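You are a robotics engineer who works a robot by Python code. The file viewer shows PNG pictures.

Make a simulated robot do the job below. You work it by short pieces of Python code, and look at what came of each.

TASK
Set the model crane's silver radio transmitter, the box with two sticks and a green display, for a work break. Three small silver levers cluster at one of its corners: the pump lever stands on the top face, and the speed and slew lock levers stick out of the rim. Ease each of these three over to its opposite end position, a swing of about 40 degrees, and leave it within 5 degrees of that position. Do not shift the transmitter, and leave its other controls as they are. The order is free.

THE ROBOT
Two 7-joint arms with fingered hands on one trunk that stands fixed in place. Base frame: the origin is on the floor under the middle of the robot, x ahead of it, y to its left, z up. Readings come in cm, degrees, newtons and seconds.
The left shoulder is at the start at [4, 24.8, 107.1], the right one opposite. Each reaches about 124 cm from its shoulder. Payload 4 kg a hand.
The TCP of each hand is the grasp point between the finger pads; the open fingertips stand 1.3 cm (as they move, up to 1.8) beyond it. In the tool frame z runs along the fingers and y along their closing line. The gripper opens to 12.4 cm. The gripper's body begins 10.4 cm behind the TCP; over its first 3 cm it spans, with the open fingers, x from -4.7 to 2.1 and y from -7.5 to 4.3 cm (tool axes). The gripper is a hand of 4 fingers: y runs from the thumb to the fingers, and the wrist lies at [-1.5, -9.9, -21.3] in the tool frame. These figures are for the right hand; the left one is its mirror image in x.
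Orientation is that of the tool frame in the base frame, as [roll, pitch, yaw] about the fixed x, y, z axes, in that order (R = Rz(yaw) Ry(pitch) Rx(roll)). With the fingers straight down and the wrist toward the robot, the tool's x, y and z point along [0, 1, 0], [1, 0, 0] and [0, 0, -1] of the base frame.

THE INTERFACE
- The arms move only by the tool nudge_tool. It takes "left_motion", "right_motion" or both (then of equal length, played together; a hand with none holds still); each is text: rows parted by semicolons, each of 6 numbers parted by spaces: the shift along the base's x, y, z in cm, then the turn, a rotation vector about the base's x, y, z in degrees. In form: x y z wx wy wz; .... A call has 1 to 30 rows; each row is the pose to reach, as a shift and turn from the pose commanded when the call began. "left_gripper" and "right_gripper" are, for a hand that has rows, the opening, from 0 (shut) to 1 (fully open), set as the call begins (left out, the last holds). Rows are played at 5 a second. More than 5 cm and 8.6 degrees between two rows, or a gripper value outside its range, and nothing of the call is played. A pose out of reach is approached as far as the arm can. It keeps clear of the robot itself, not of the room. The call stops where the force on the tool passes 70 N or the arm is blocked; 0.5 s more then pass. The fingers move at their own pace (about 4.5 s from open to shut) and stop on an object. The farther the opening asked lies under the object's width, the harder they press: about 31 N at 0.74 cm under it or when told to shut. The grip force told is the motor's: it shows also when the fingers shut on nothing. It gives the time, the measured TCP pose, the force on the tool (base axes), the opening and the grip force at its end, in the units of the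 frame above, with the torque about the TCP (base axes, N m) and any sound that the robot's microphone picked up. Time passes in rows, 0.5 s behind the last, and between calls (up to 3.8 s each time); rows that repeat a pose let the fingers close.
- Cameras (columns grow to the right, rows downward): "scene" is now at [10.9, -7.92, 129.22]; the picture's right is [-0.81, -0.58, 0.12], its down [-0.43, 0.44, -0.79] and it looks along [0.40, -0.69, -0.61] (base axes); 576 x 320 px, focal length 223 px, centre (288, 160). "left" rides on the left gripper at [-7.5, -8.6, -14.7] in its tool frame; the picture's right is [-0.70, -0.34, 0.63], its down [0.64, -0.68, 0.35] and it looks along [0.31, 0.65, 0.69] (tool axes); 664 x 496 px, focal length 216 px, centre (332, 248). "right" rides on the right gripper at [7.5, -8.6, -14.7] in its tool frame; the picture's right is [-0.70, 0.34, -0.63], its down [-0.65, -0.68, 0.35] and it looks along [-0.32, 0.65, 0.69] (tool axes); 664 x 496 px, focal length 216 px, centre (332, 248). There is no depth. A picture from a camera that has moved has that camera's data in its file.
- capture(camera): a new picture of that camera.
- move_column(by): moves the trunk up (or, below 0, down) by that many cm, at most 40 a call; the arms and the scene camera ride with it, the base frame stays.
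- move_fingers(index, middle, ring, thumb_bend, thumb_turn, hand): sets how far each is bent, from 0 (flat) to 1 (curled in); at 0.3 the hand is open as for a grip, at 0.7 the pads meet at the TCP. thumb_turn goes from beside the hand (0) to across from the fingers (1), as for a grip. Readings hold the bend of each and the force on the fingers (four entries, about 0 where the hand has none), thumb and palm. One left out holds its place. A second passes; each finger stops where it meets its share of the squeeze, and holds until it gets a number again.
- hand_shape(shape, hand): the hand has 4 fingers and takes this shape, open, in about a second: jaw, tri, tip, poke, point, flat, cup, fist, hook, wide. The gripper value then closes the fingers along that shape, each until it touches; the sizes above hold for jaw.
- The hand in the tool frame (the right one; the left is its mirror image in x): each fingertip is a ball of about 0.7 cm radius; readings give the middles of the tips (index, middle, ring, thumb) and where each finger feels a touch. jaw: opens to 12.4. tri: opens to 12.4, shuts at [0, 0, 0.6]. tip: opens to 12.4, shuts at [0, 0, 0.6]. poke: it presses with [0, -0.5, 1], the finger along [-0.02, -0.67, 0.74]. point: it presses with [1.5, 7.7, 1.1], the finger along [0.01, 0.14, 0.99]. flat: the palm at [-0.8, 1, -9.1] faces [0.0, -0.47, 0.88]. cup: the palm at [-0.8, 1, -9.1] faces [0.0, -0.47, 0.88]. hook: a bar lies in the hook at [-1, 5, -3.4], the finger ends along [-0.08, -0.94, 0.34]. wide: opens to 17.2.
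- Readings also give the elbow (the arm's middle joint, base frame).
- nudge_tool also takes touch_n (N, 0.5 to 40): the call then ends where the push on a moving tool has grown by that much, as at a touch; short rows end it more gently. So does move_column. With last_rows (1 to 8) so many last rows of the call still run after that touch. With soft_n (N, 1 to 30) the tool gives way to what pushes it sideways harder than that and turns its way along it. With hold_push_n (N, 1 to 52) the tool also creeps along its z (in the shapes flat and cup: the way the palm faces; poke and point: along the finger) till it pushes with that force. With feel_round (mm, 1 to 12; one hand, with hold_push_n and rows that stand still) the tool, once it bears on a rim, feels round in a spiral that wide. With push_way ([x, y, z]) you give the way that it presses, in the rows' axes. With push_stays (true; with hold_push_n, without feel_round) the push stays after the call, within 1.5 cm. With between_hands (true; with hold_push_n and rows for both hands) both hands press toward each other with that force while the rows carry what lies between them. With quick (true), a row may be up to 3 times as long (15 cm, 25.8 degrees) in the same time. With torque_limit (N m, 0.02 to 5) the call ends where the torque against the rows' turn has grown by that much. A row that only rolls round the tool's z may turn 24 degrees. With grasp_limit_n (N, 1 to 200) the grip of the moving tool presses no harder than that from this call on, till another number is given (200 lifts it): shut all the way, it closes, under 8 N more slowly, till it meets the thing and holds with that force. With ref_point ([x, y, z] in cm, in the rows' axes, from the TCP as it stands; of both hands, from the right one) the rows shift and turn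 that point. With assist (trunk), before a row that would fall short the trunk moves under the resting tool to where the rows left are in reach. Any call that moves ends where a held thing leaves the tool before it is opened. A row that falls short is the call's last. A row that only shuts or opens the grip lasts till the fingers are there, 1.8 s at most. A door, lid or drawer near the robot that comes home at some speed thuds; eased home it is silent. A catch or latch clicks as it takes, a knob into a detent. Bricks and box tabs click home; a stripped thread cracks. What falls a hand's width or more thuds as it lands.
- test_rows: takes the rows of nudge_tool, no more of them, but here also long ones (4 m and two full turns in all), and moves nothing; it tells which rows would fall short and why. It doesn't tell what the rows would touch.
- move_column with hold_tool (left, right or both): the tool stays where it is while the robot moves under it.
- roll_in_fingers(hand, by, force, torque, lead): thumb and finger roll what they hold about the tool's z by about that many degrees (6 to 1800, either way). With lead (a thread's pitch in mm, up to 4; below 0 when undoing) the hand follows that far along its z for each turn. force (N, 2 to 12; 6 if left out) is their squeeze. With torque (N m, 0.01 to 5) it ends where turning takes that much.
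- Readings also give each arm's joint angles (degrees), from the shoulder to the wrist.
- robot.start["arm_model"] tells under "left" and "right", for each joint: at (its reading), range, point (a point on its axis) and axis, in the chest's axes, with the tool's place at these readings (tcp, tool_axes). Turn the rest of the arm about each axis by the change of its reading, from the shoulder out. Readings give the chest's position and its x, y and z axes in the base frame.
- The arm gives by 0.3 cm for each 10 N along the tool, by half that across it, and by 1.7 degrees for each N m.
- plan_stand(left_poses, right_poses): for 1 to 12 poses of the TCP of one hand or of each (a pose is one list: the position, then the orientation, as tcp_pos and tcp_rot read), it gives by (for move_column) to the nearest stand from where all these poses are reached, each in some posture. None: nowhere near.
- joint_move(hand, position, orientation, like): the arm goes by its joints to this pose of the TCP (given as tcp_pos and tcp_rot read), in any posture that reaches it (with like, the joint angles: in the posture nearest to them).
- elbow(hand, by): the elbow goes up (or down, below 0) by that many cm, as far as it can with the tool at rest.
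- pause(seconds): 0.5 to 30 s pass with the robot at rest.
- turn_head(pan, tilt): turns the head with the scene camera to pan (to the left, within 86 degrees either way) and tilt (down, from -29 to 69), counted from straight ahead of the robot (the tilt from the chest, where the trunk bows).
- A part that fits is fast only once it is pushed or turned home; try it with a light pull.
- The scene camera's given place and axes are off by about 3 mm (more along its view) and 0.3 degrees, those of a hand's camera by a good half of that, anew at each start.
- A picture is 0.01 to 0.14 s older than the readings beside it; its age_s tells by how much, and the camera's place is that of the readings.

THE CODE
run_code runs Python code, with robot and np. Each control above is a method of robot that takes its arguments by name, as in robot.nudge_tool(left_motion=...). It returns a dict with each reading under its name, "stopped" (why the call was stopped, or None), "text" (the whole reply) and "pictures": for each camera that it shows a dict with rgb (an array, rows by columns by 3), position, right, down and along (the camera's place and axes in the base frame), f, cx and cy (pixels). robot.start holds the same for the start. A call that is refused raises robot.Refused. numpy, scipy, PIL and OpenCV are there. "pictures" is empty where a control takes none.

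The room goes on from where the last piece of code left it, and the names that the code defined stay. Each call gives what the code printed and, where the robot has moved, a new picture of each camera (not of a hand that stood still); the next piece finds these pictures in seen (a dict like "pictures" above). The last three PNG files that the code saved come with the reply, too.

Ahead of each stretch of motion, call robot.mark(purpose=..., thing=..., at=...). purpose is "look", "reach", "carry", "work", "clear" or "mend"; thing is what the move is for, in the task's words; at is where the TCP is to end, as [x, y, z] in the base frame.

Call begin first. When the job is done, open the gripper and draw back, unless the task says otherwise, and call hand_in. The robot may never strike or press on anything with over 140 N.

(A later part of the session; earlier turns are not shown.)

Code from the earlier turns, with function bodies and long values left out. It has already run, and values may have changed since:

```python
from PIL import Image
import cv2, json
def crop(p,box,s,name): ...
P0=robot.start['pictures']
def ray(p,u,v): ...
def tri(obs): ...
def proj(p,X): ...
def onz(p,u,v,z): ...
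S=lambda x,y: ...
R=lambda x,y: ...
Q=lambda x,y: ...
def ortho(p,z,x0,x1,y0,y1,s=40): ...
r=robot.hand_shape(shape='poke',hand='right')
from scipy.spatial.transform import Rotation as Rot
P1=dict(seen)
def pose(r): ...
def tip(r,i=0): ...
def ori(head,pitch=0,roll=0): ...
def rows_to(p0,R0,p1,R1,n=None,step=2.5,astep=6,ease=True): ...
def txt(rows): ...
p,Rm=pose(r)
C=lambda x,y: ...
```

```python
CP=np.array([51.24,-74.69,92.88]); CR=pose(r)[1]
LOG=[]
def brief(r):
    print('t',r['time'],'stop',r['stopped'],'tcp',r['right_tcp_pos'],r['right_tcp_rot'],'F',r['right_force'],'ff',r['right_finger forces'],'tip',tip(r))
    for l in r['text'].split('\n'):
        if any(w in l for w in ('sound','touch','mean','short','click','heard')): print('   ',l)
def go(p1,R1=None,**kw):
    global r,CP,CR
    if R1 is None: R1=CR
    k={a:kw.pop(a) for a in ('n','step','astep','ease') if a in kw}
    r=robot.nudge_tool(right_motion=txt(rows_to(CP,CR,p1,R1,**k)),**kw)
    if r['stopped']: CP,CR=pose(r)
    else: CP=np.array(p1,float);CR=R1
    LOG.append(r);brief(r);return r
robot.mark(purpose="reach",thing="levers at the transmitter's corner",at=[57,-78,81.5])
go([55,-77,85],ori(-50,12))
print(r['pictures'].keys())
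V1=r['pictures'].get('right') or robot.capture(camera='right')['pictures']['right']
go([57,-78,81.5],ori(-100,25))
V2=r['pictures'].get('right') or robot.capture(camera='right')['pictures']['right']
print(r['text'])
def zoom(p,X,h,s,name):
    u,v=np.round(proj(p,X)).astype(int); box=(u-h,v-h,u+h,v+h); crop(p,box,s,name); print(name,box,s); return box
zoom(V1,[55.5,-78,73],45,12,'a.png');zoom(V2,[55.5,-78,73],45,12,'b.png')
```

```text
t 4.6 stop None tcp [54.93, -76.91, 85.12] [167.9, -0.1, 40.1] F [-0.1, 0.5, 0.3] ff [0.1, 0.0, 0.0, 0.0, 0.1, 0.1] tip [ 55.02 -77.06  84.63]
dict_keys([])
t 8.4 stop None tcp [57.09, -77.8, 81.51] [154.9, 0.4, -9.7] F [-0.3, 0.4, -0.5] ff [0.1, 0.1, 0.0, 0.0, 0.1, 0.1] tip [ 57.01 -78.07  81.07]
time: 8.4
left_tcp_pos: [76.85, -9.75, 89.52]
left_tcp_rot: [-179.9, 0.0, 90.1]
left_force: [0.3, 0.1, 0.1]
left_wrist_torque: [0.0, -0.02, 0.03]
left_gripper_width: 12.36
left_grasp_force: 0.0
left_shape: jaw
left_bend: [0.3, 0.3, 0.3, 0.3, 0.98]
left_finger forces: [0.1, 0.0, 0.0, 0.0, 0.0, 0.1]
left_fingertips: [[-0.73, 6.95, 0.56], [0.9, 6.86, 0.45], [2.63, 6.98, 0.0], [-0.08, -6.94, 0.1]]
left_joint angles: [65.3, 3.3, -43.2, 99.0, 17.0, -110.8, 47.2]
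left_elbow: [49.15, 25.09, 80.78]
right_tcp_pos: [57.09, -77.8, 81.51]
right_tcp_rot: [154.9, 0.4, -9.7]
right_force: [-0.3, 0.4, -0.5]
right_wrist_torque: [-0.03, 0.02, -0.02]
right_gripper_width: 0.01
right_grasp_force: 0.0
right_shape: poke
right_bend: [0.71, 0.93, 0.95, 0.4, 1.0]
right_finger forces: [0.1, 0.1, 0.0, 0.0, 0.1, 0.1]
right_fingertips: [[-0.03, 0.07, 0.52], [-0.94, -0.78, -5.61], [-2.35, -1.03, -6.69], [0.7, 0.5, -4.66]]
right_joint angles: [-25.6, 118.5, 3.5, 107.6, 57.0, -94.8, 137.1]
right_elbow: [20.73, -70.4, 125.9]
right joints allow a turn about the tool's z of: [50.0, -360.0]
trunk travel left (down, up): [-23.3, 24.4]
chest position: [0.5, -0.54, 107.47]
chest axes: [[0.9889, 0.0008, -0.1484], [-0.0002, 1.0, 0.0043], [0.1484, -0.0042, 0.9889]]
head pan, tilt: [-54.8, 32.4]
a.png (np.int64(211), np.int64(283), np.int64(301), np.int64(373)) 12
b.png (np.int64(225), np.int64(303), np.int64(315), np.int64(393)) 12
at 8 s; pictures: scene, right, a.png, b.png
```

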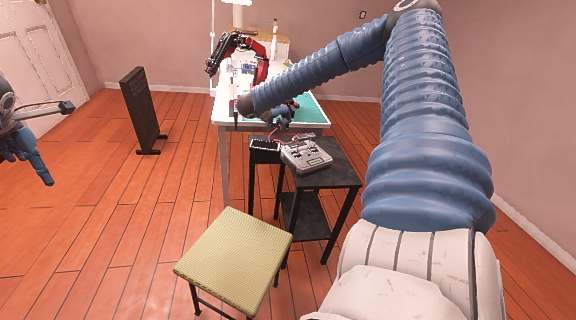

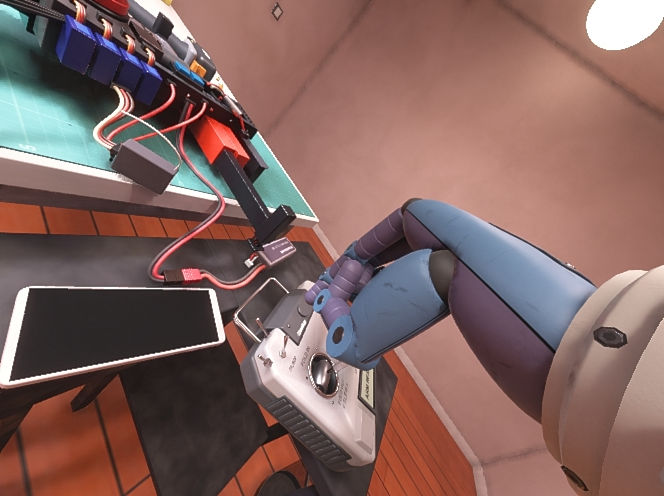

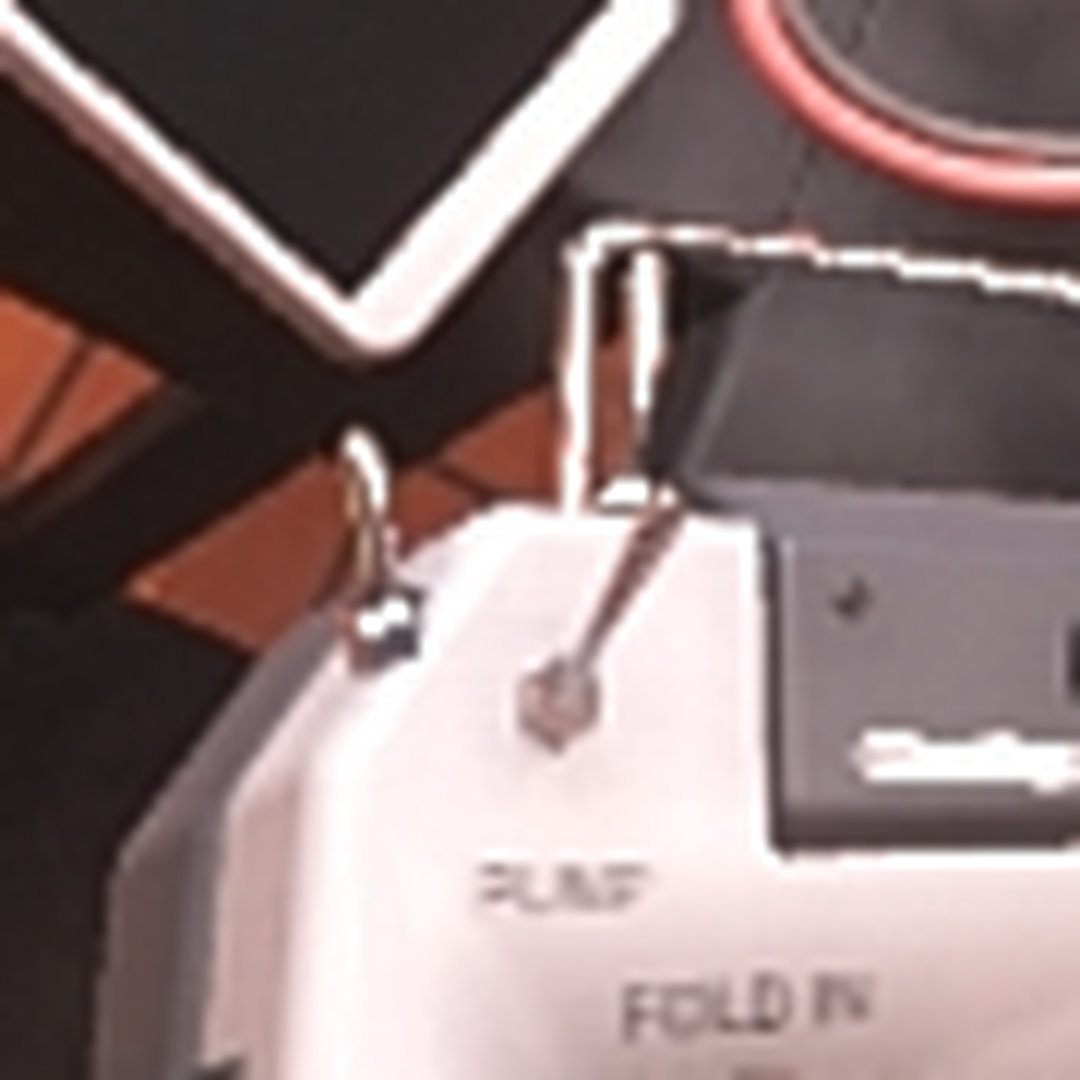

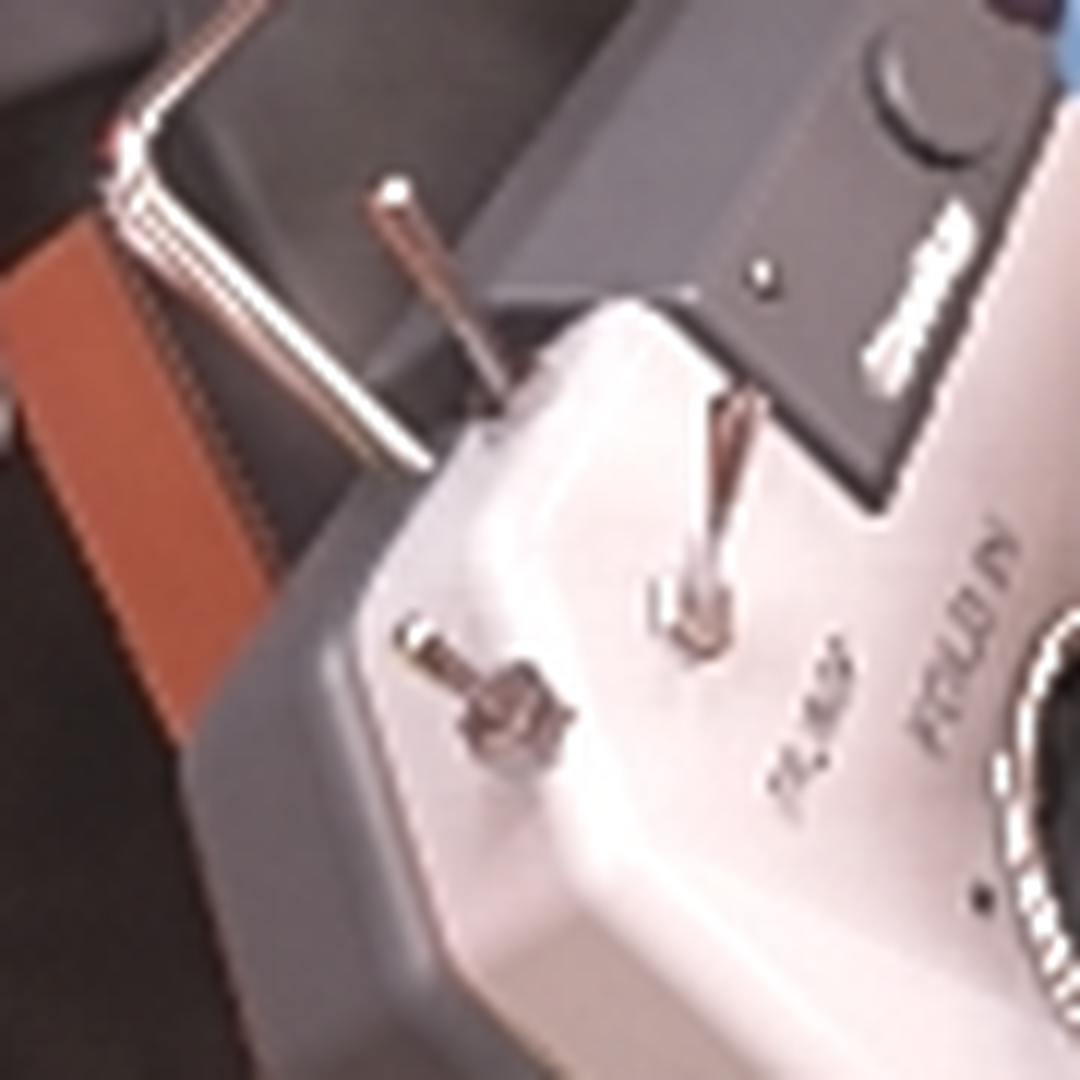

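```python
A=lambda x,y:(V1,211+x/12,283+y/12)
B=lambda x,y:(V2,225+x/12,303+y/12)
pts={
'pumpbase':[A(558,703),B(692,615),Q(378,522)],
'pumptip':[A(668,508),B(738,405),Q(570,418)],
'l2base':[A(385,632),B(517,718),Q(345,355)],
'l2tip':[A(357,448),B(415,638),Q(440,205)],
'l3base':[A(632,500),B(520,415)],
'l3tip':[A(648,262),B(390,198),Q(735,340)],
'screw':[A(850,598),B(764,277),Q(633,715)],
'plateC':[A(778,855),B(878,516),Q(400,822)],
'handleC':[A(588,243),B(120,175),Q(765,378)],
'chamB':[A(500,520),B(515,540),Q(470,378)],
'chamA':[A(325,760),B(620,860),Q(215,385)],
}
X={}
for n,o in pts.items():
    X[n],e=tri(o); print(n,X[n],np.array(e),tri(o[:2])[0])
for a in ('pump','l2','l3'):
    d=X[a+'tip']-X[a+'base'];print(a,d,np.linalg.norm(d),'head',np.degrees(np.arctan2(d[1],d[0])),'elev',np.degrees(np.arcsin(d[2]/np.linalg.norm(d))))
Image.fromarray(ortho(V1,73.4,35,65,-95,-65,36)).save('a.png')
Image.fromarray(ortho(P1['right'],73.4,35,65,-95,-65,36)).save('b.png')
Image.fromarray(V1['rgb']).save('c.png')
```

```text
pumpbase [ 53.95 -77.64  73.11] [0.09 0.13 0.05] [ 53.98 -77.63  73.16]
pumptip [ 55.15 -78.15  75.08] [0.12 0.15 0.04] [ 55.17 -78.14  75.13]
l2base [ 55.23 -76.53  72.64] [0.13 0.14 0.01] [ 55.24 -76.53  72.65]
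l2tip [ 56.79 -76.32  73.47] [0.12 0.14 0.06] [ 56.83 -76.27  73.59]
l3base [ 55.57 -79.36  72.46] [0. 0.] [ 55.57 -79.36  72.46]
l3tip [ 57.69 -80.05  73.17] [0.11 0.17 0.16] [ 57.78 -79.97  73.36]
screw [ 53.73 -80.94  73.36] [0.1  0.16 0.08] [ 53.76 -80.95  73.41]
plateC [ 51.78 -79.45  72.94] [0.09 0.12 0.03] [ 51.78 -79.47  72.93]
handleC [ 58.8  -81.7   69.89] [0.13 0.12 0.02] [ 58.81 -81.63  69.98]
chamB [ 55.74 -77.74  72.95] [0.11 0.14 0.09] [ 55.8  -77.68  73.09]
chamA [ 54.27 -75.55  72.89] [0.16 0.19 0.09] [ 54.35 -75.49  73.06]
pump [ 1.19 -0.52  1.98] 2.3661186946995096 head -23.368068256389595 elev 56.67794250527334
l2 [1.55 0.21 0.83] 1.7715473641623765 head 7.593945271662984 elev 27.874862740213555
l3 [ 2.13 -0.69  0.7 ] 2.3436746061745786 head -17.88445582224695 elev 17.45880195225278
at 8 s; pictures: a.png, b.png, c.png
```

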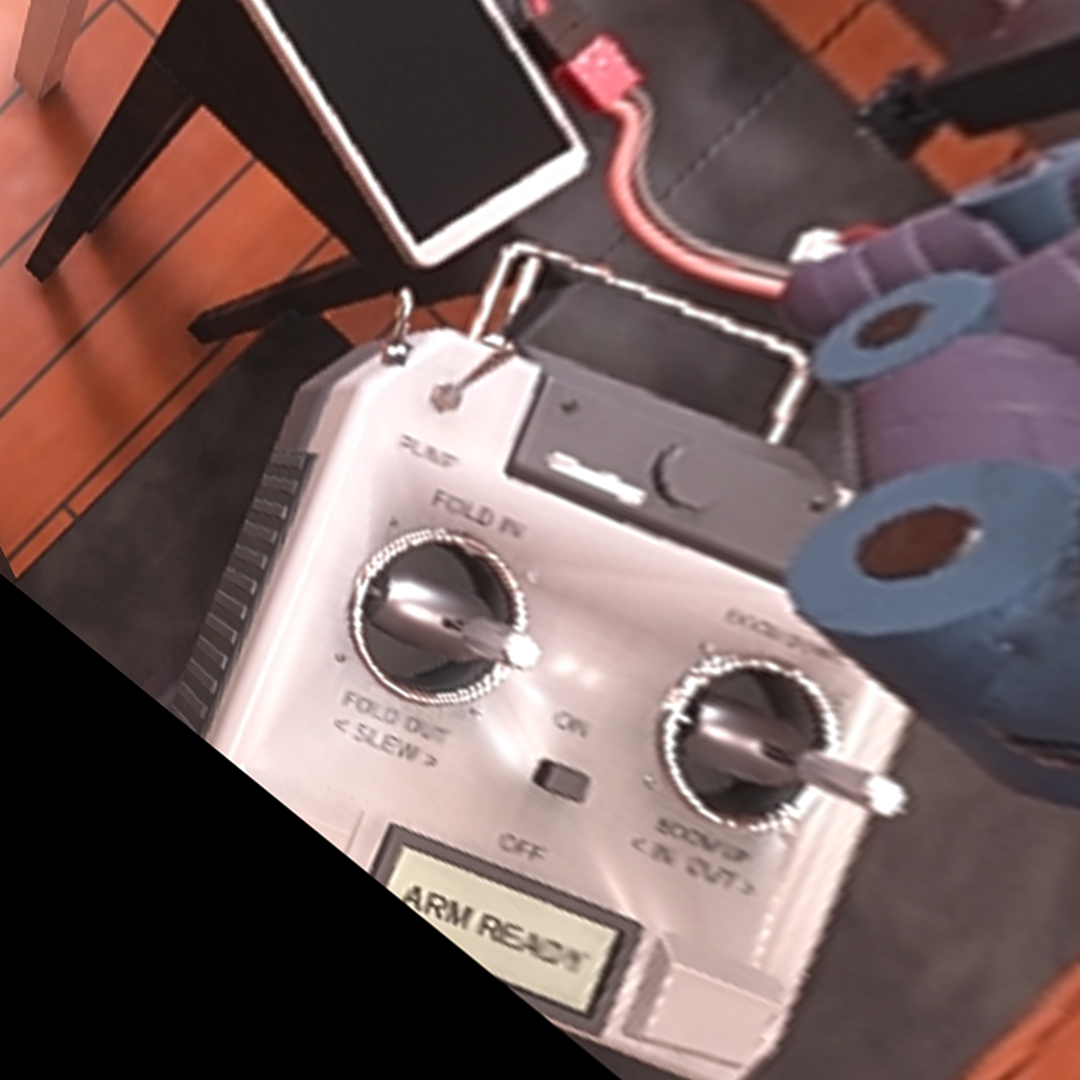

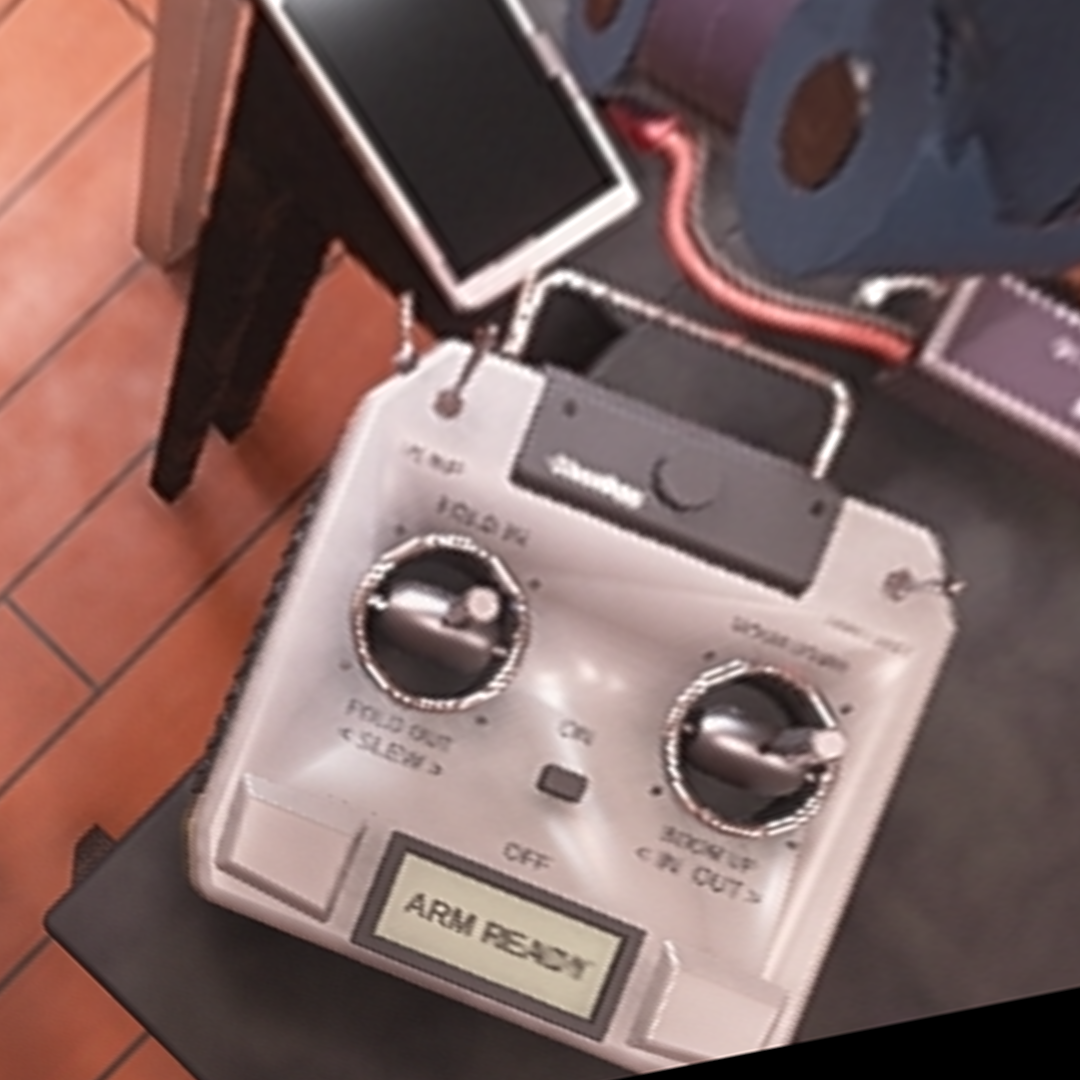

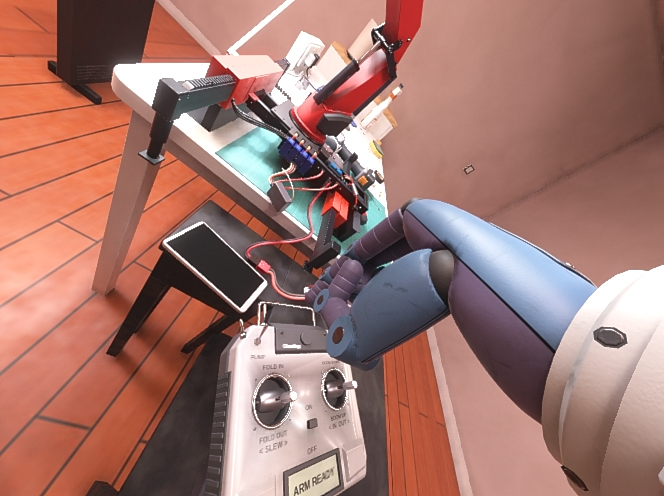

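```python
def view(p,Xc,half=2.5,N=600,up=(0,0,1),gam=1.0):
    Xc=np.array(Xc,float);d=Xc-p['position'];d/=np.linalg.norm(d)
    rt=np.cross(d,up);rt/=np.linalg.norm(rt);dn=np.cross(d,rt)
    a=np.linspace(-half,half,N);U,Vv=np.meshgrid(a,a)
    W=Xc+U.reshape(-1,1)*rt+Vv.reshape(-1,1)*dn
    uv=proj(p,W).reshape(N,N,2).astype(np.float32)-0.5
    im=cv2.remap(p['rgb'],uv[...,0],uv[...,1],cv2.INTER_CUBIC)
    if gam!=1: im=(255*(im/255.)**gam).astype(np.uint8)
    return im
for p_ in (P1['right'],V1,V2):
    d=p_['position']-X['l2base'];print(p_['position'],np.linalg.norm(d),np.degrees(np.arctan2(d[1],d[0])),np.degrees(np.arcsin(d[2]/np.linalg.norm(d))))
Image.fromarray(np.hstack([view(p_,X['l2base'],2.2,gam=1.5) for p_ in (P1['right'],V1,V2)])).save('a.png')
Image.fromarray(np.hstack([view(p_,X['pumpbase'],2.5,gam=2) for p_ in (P1['right'],V1,V2)])).save('b.png')
ims=[]
for p_ in (V1,V2):
    u,v=np.round(proj(p_,X['l2base'])).astype(int)
    ims.append(cv2.resize(p_['rgb'][v-18:v+12,u-15:u+15],None,fx=26,fy=26,interpolation=cv2.INTER_NEAREST))
Image.fromarray(np.hstack(ims)).save('c.png')
```

```text
[ 42.88 -67.24 107.56] 38.183723351799074 143.0672100667528 66.1239456732469
[ 53.4  -63.2   97.69] 28.43010210991159 97.83570472019946 61.759661406697546
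[ 67.02 -65.33  91.39] 24.813135228586372 43.53118058676413 49.06822739474644
at 8 s; pictures: a.png, b.png, c.png
```

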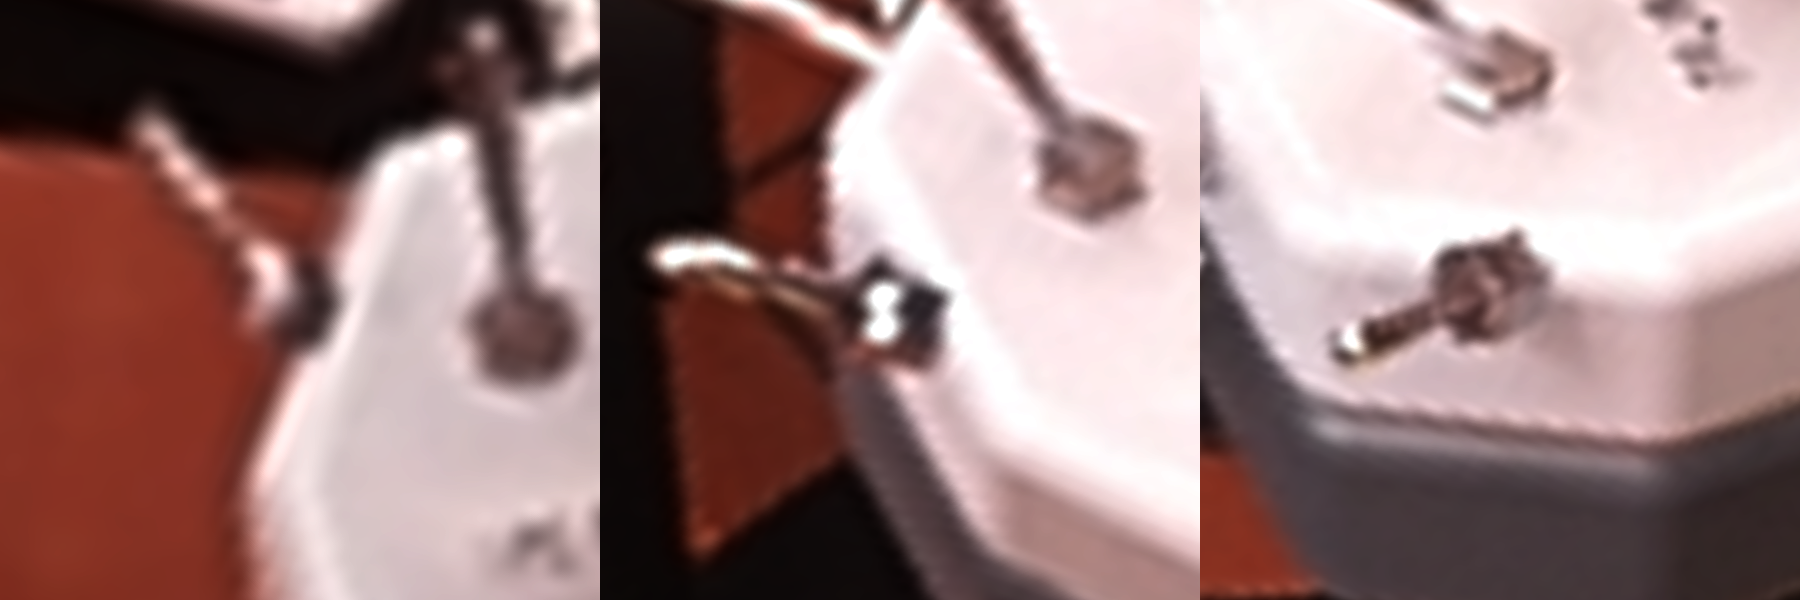

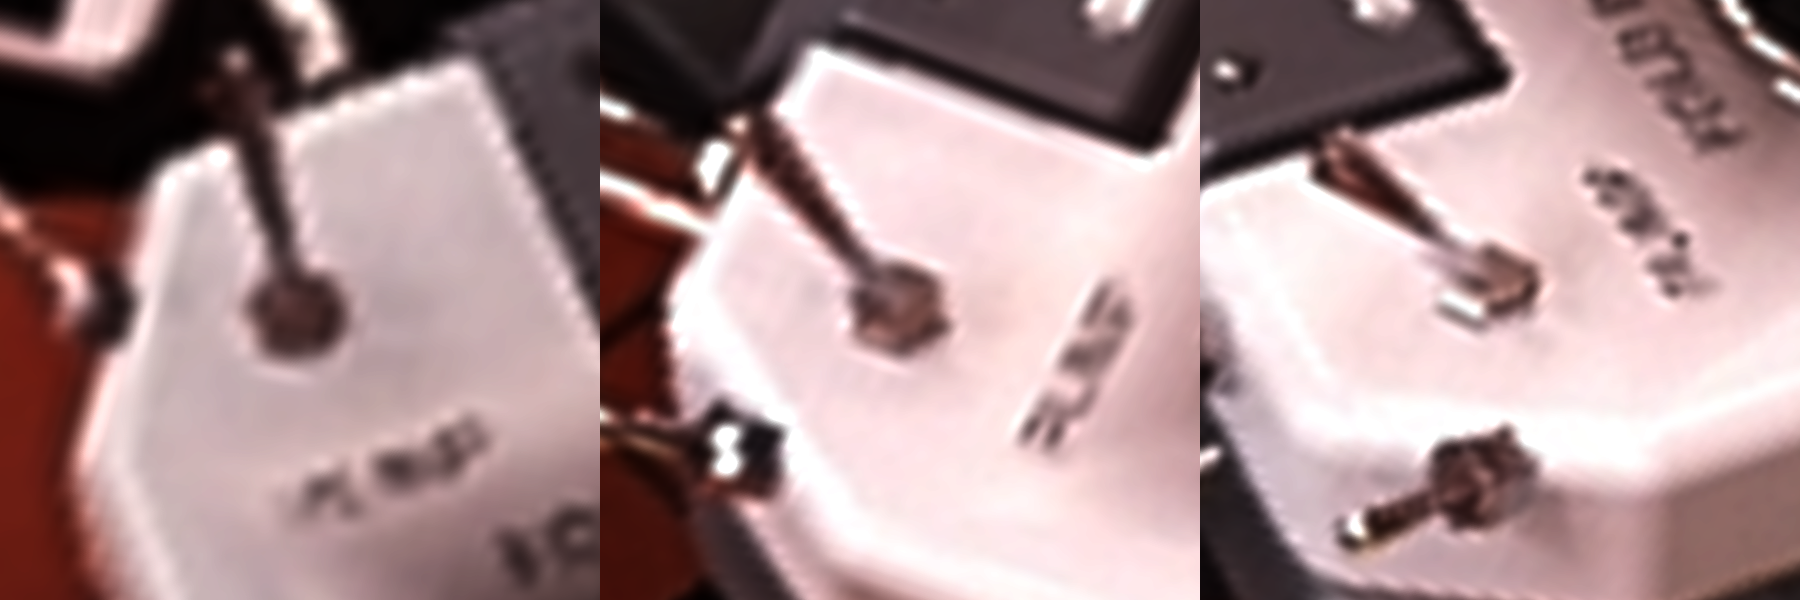

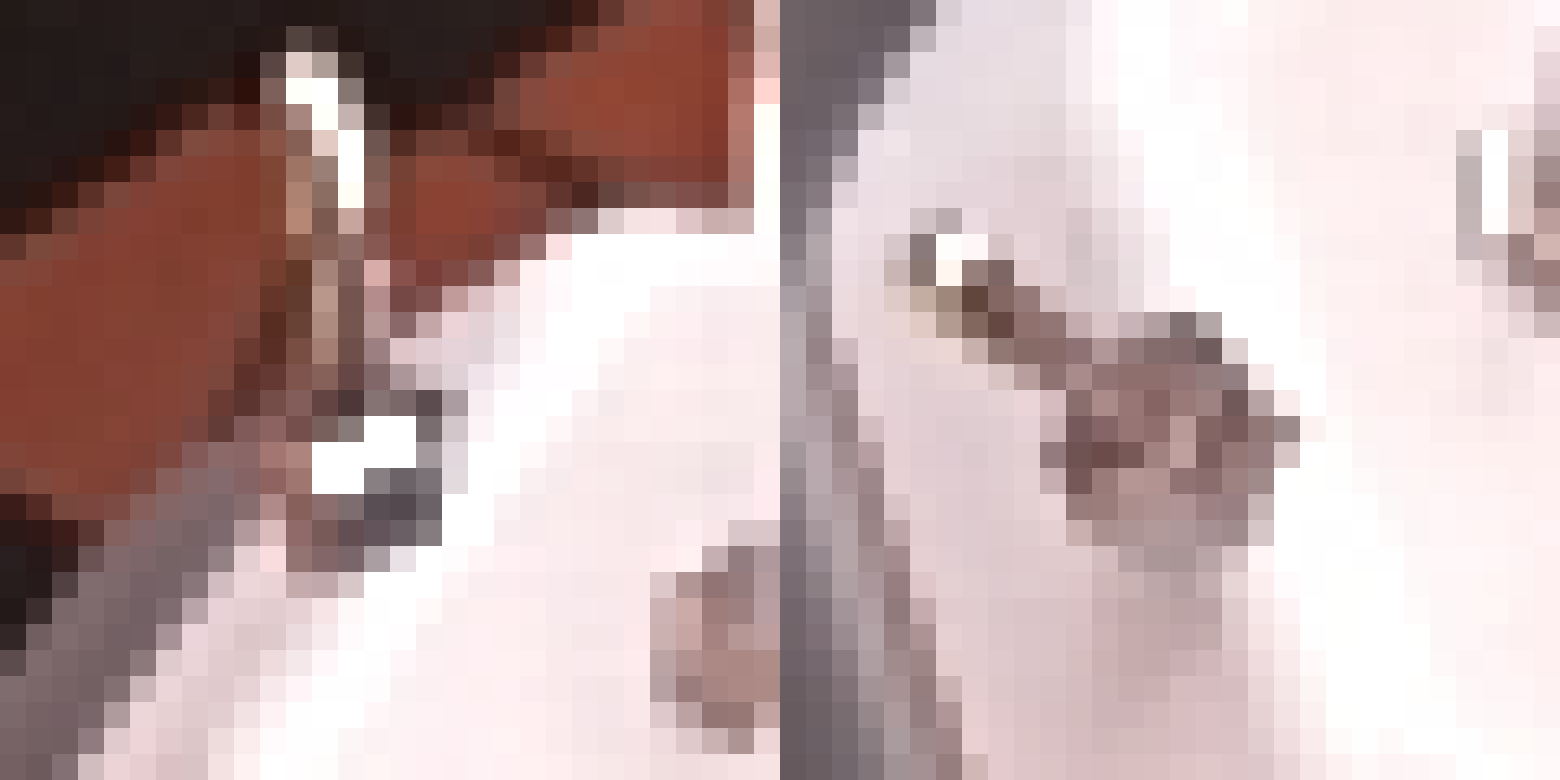

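```python
U=np.array([np.cos(np.radians(-21)),np.sin(np.radians(-21)),0]); Lf=np.array([-U[1],U[0],0]); Z=np.array([0,0,1.])
def tcp_for(ball,Rm=None):
    Rm=CR if Rm is None else Rm
    return np.array(ball,float)-Rm@np.array([-0.03,0.07,0.52])
b=X['pumptip']+1.7*U; b[2]=75.15
robot.mark(purpose="reach",thing="pump lever",at=tcp_for(b).tolist())
go(tcp_for(b),step=0.8,touch_n=2.5)
V3=robot.capture(camera='right')['pictures']['right']
print(b,r['right_fingertips'])
zoom(V3,[55.5,-78,73],45,12,'a.png')
Image.fromarray(view(V3,[55.8,-78,74],4,1100)).save('b.png')
```

```text
t 11.2 stop None tcp [56.8, -78.36, 75.73] [154.9, 0.5, -9.8] F [-0.3, -0.2, 0.3] ff [0.0, 0.1, 0.0, 0.1, 0.0, 0.0] tip [ 56.72 -78.63  75.29]
[ 56.73 -78.76  75.15] [[-0.03, 0.07, 0.52], [-0.94, -0.78, -5.61], [-2.35, -1.03, -6.69], [0.7, 0.5, -4.66]]
a.png (np.int64(263), np.int64(278), np.int64(353), np.int64(368)) 12
at 11 s; pictures: scene, right, a.png, b.png
```

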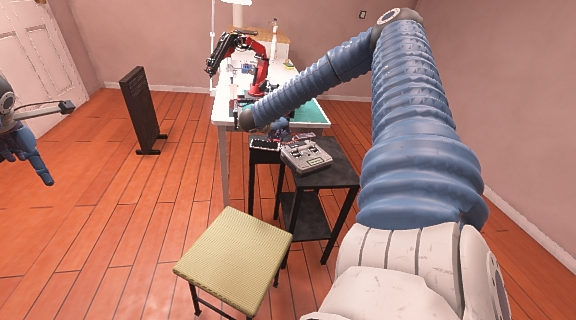

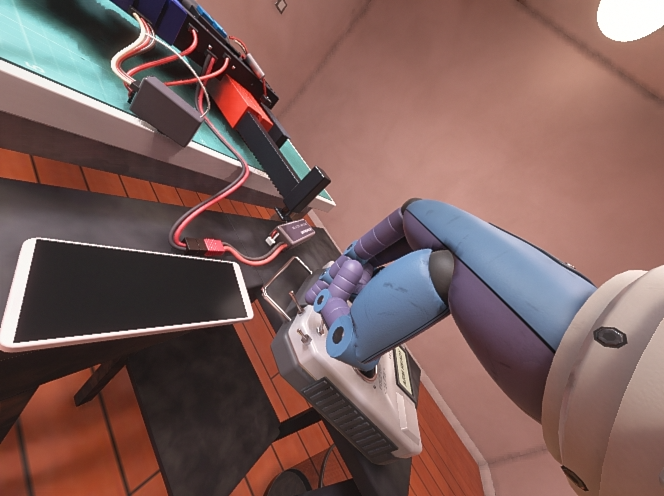

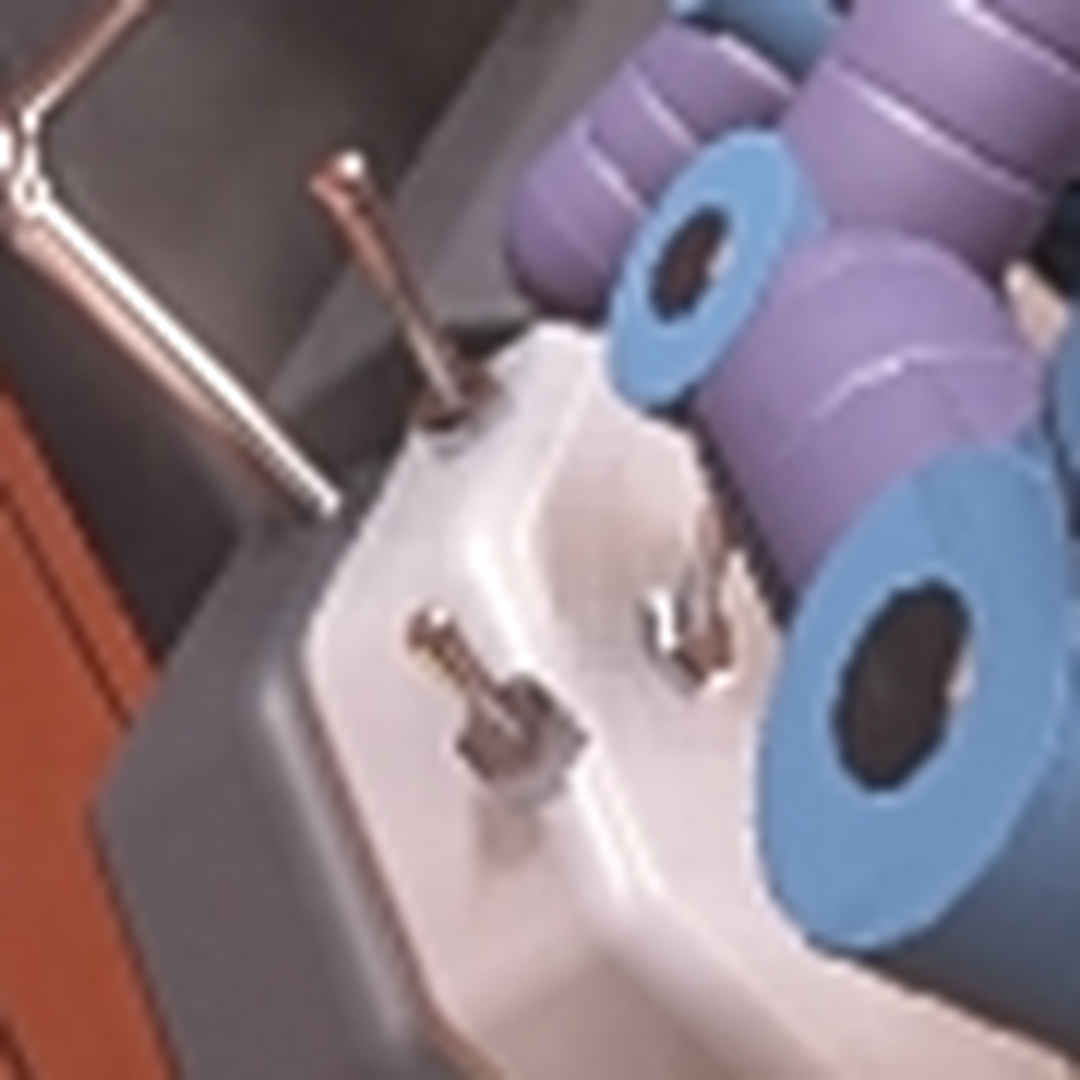

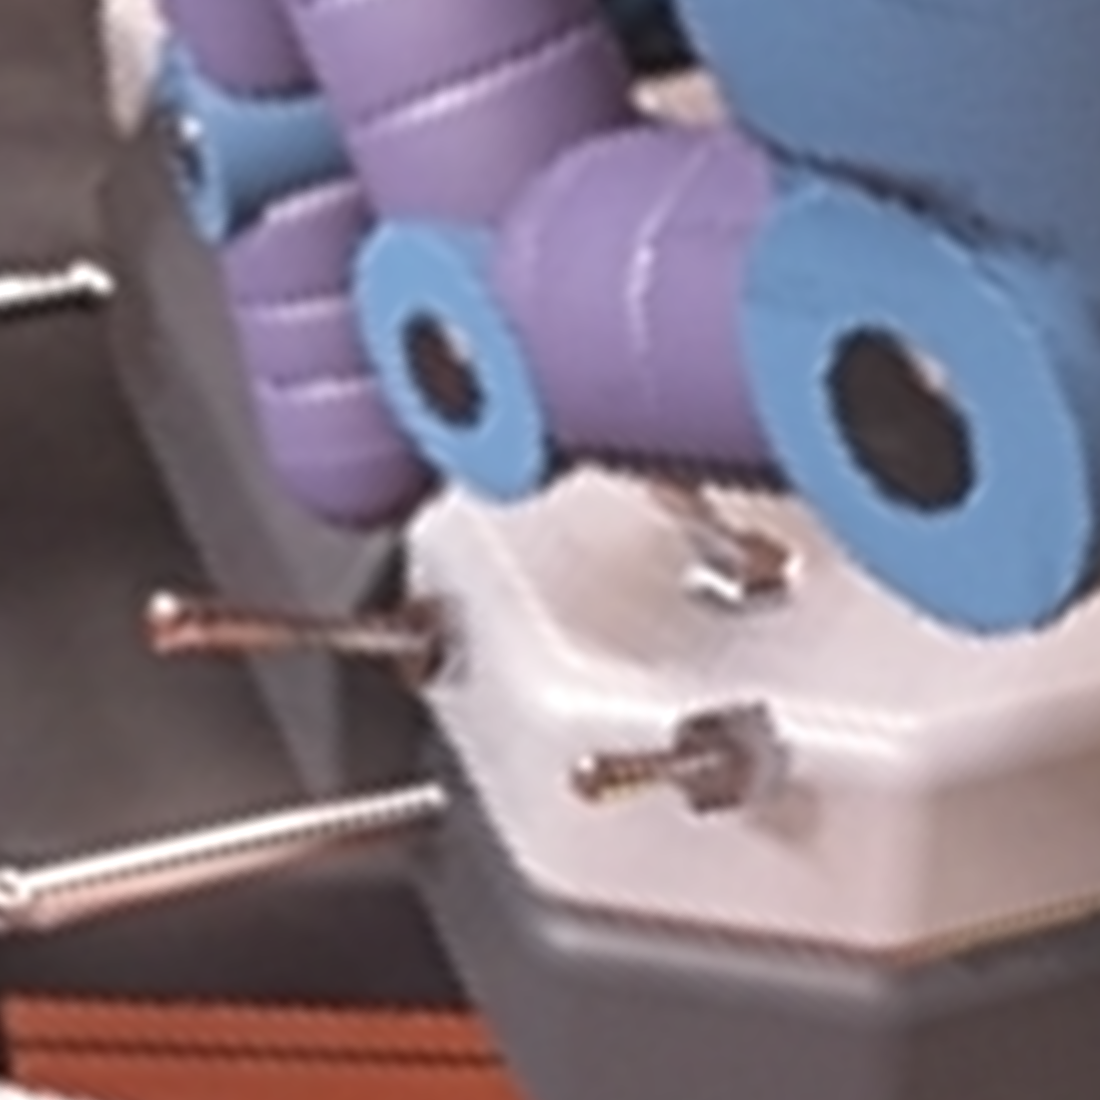

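```python
from scipy.optimize import least_squares
views=[P1['right'],V1,V2,V3]
print('ball proj',(proj(V3,tip(r))-[263,278])*12, 0.7*216/((tip(r)-V3['position'])@V3['along'])*12)
Image.fromarray(np.hstack([view(p_,X['l2base']+[0.3,0,0.1],1.3,N=700,gam=1.2) for p_ in (V2,V3)])).save('a.png')
Image.fromarray(np.hstack([view(p_,X['l2base']+[0.3,0,0.1],1.3,N=700,gam=0.8) for p_ in (P1['right'],V1)])).save('b.png')
Image.fromarray(np.hstack([view(p_,X['l3base']+[0.8,-0.3,0.3],2,N=600,gam=0.9) for p_ in (V1,V2,V3)])).save('c.png')
```

```text
ball proj [631.3  242.76] 97.29874254292523
at 11 s; pictures: a.png, b.png, c.png
```

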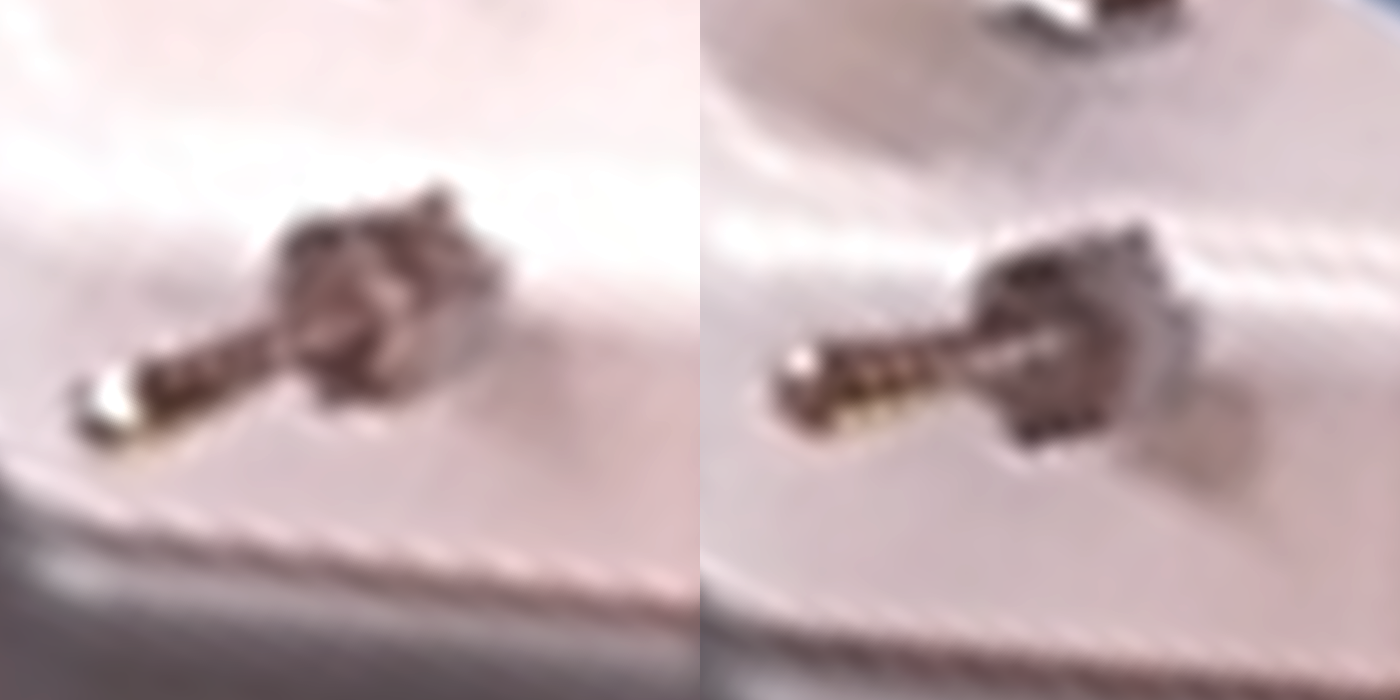

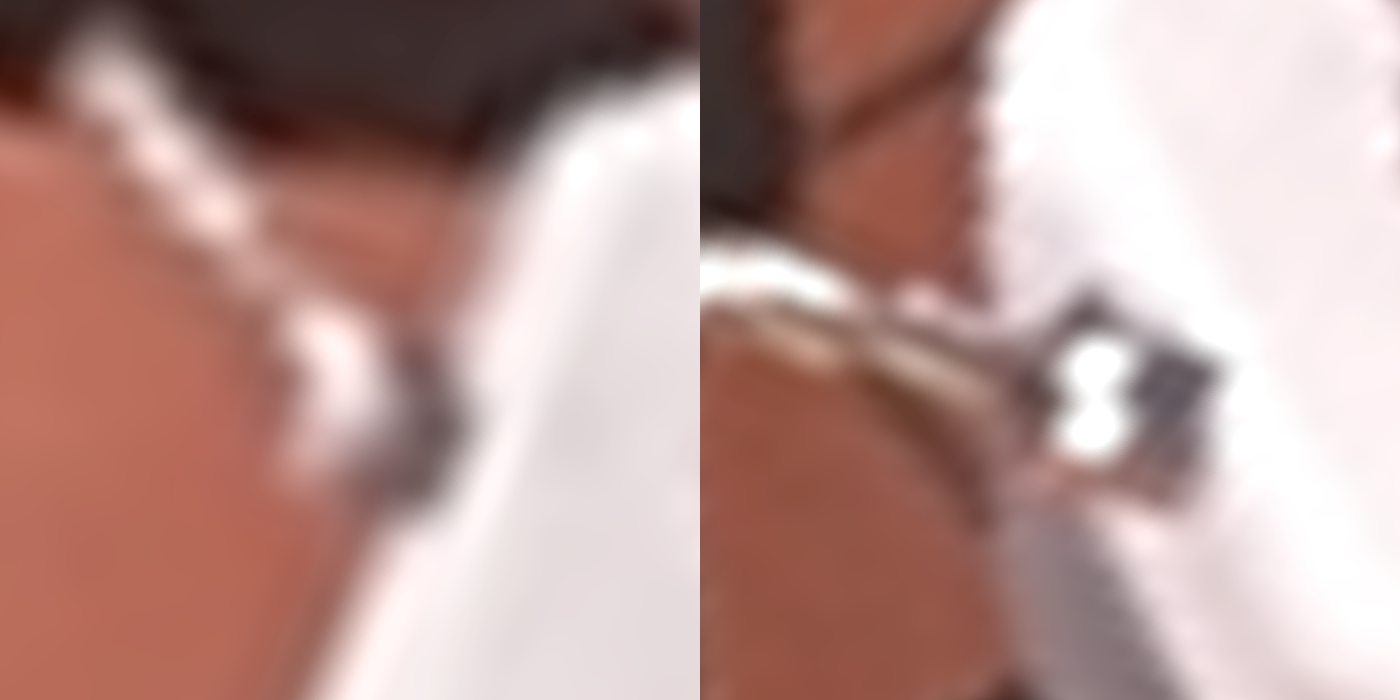

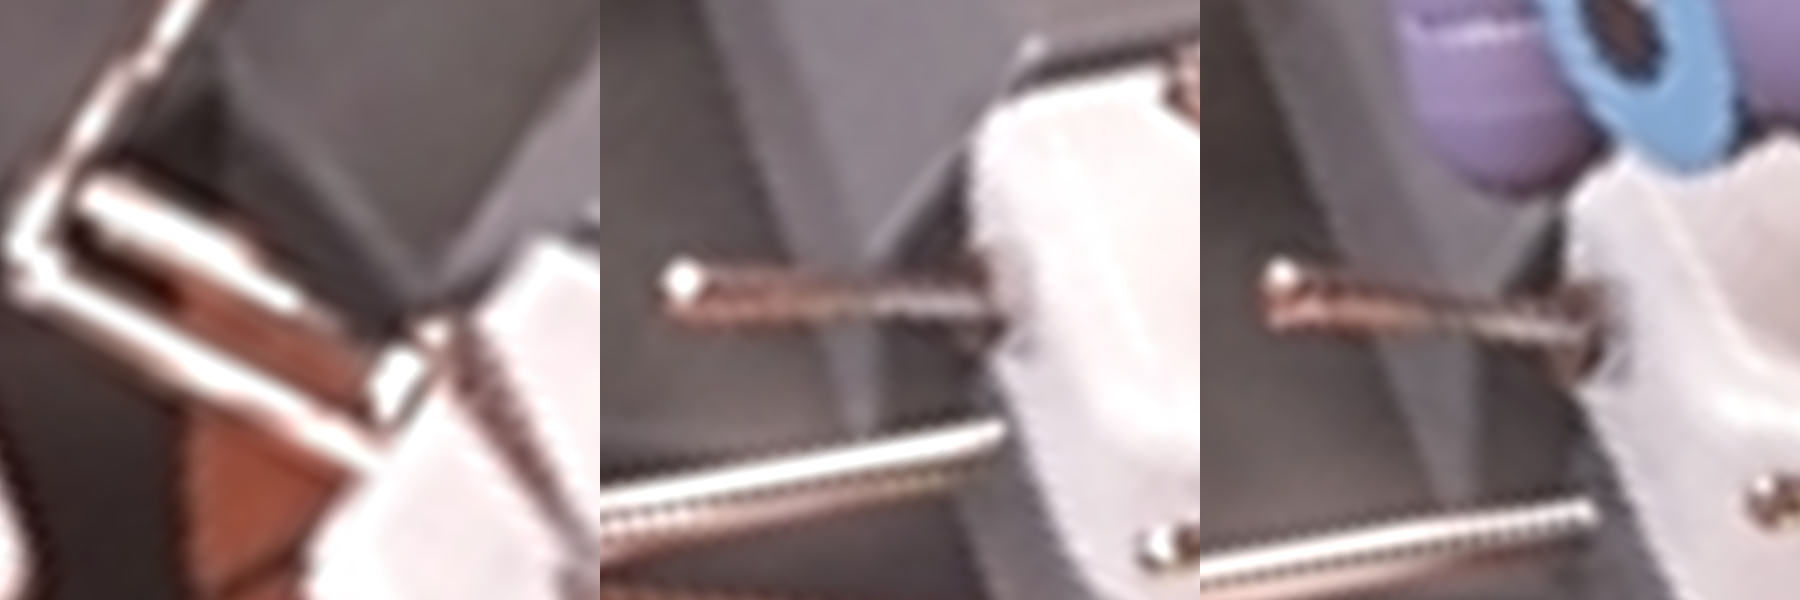

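```python
def gray(im): return cv2.cvtColor(im,cv2.COLOR_RGB2GRAY).astype(np.float32)
def patch(p,Xc,half,s):
    a=np.arange(-half,half+1)/s
    Xg,Yg=np.meshgrid(a,a)
    W=np.array(Xc)+np.stack([Xg.ravel(),Yg.ravel(),0*Xg.ravel()],1)
    uv=proj(p,W).reshape(len(a),len(a),2).astype(np.float32)-0.5
    return cv2.remap(p['rgb'],uv[...,0],uv[...,1],cv2.INTER_CUBIC)
O=lambda x,y,z=73.4:np.array([65-y/36,-65-x/36,z])
def fromP1(x,y,z): return onz(P1['right'],*proj(P1['right'],O(x,y)),z)
F={'screw':X['screw'],'dot1':fromP1(400,530,73.2),'dot2':fromP1(533,582,73.2),'dot3':fromP1(346,665,73.2),'dot4':fromP1(482,720,73.2),'dot5':fromP1(657,791,73.2),
'dispTL':fromP1(403,850,73.3),'dispTR':fromP1(622,935,73.3),'plateC':X['plateC'],
'ph1':onz(P1['right'],275.8,301.5,68.7),'ph2':onz(P1['right'],302.5,301.8,68.7),'ph3':onz(P1['right'],276.5,242,68.7),'ph4':onz(P1['right'],301.3,246.5,68.7),'plug':onz(P1['right'],311,295,68.7)}
rowsI=[]
for p_ in views:
    L=[]
    for n,x in F.items():
        im=patch(p_,x,62,50).copy(); cv2.drawMarker(im,(62,62),(0,255,0),cv2.MARKER_CROSS,8); L.append(im)
    rowsI.append(np.hstack(L))
Image.fromarray(np.vstack(rowsI)).save('a.png')
```

```text
at 11 s; pictures: a.png
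```

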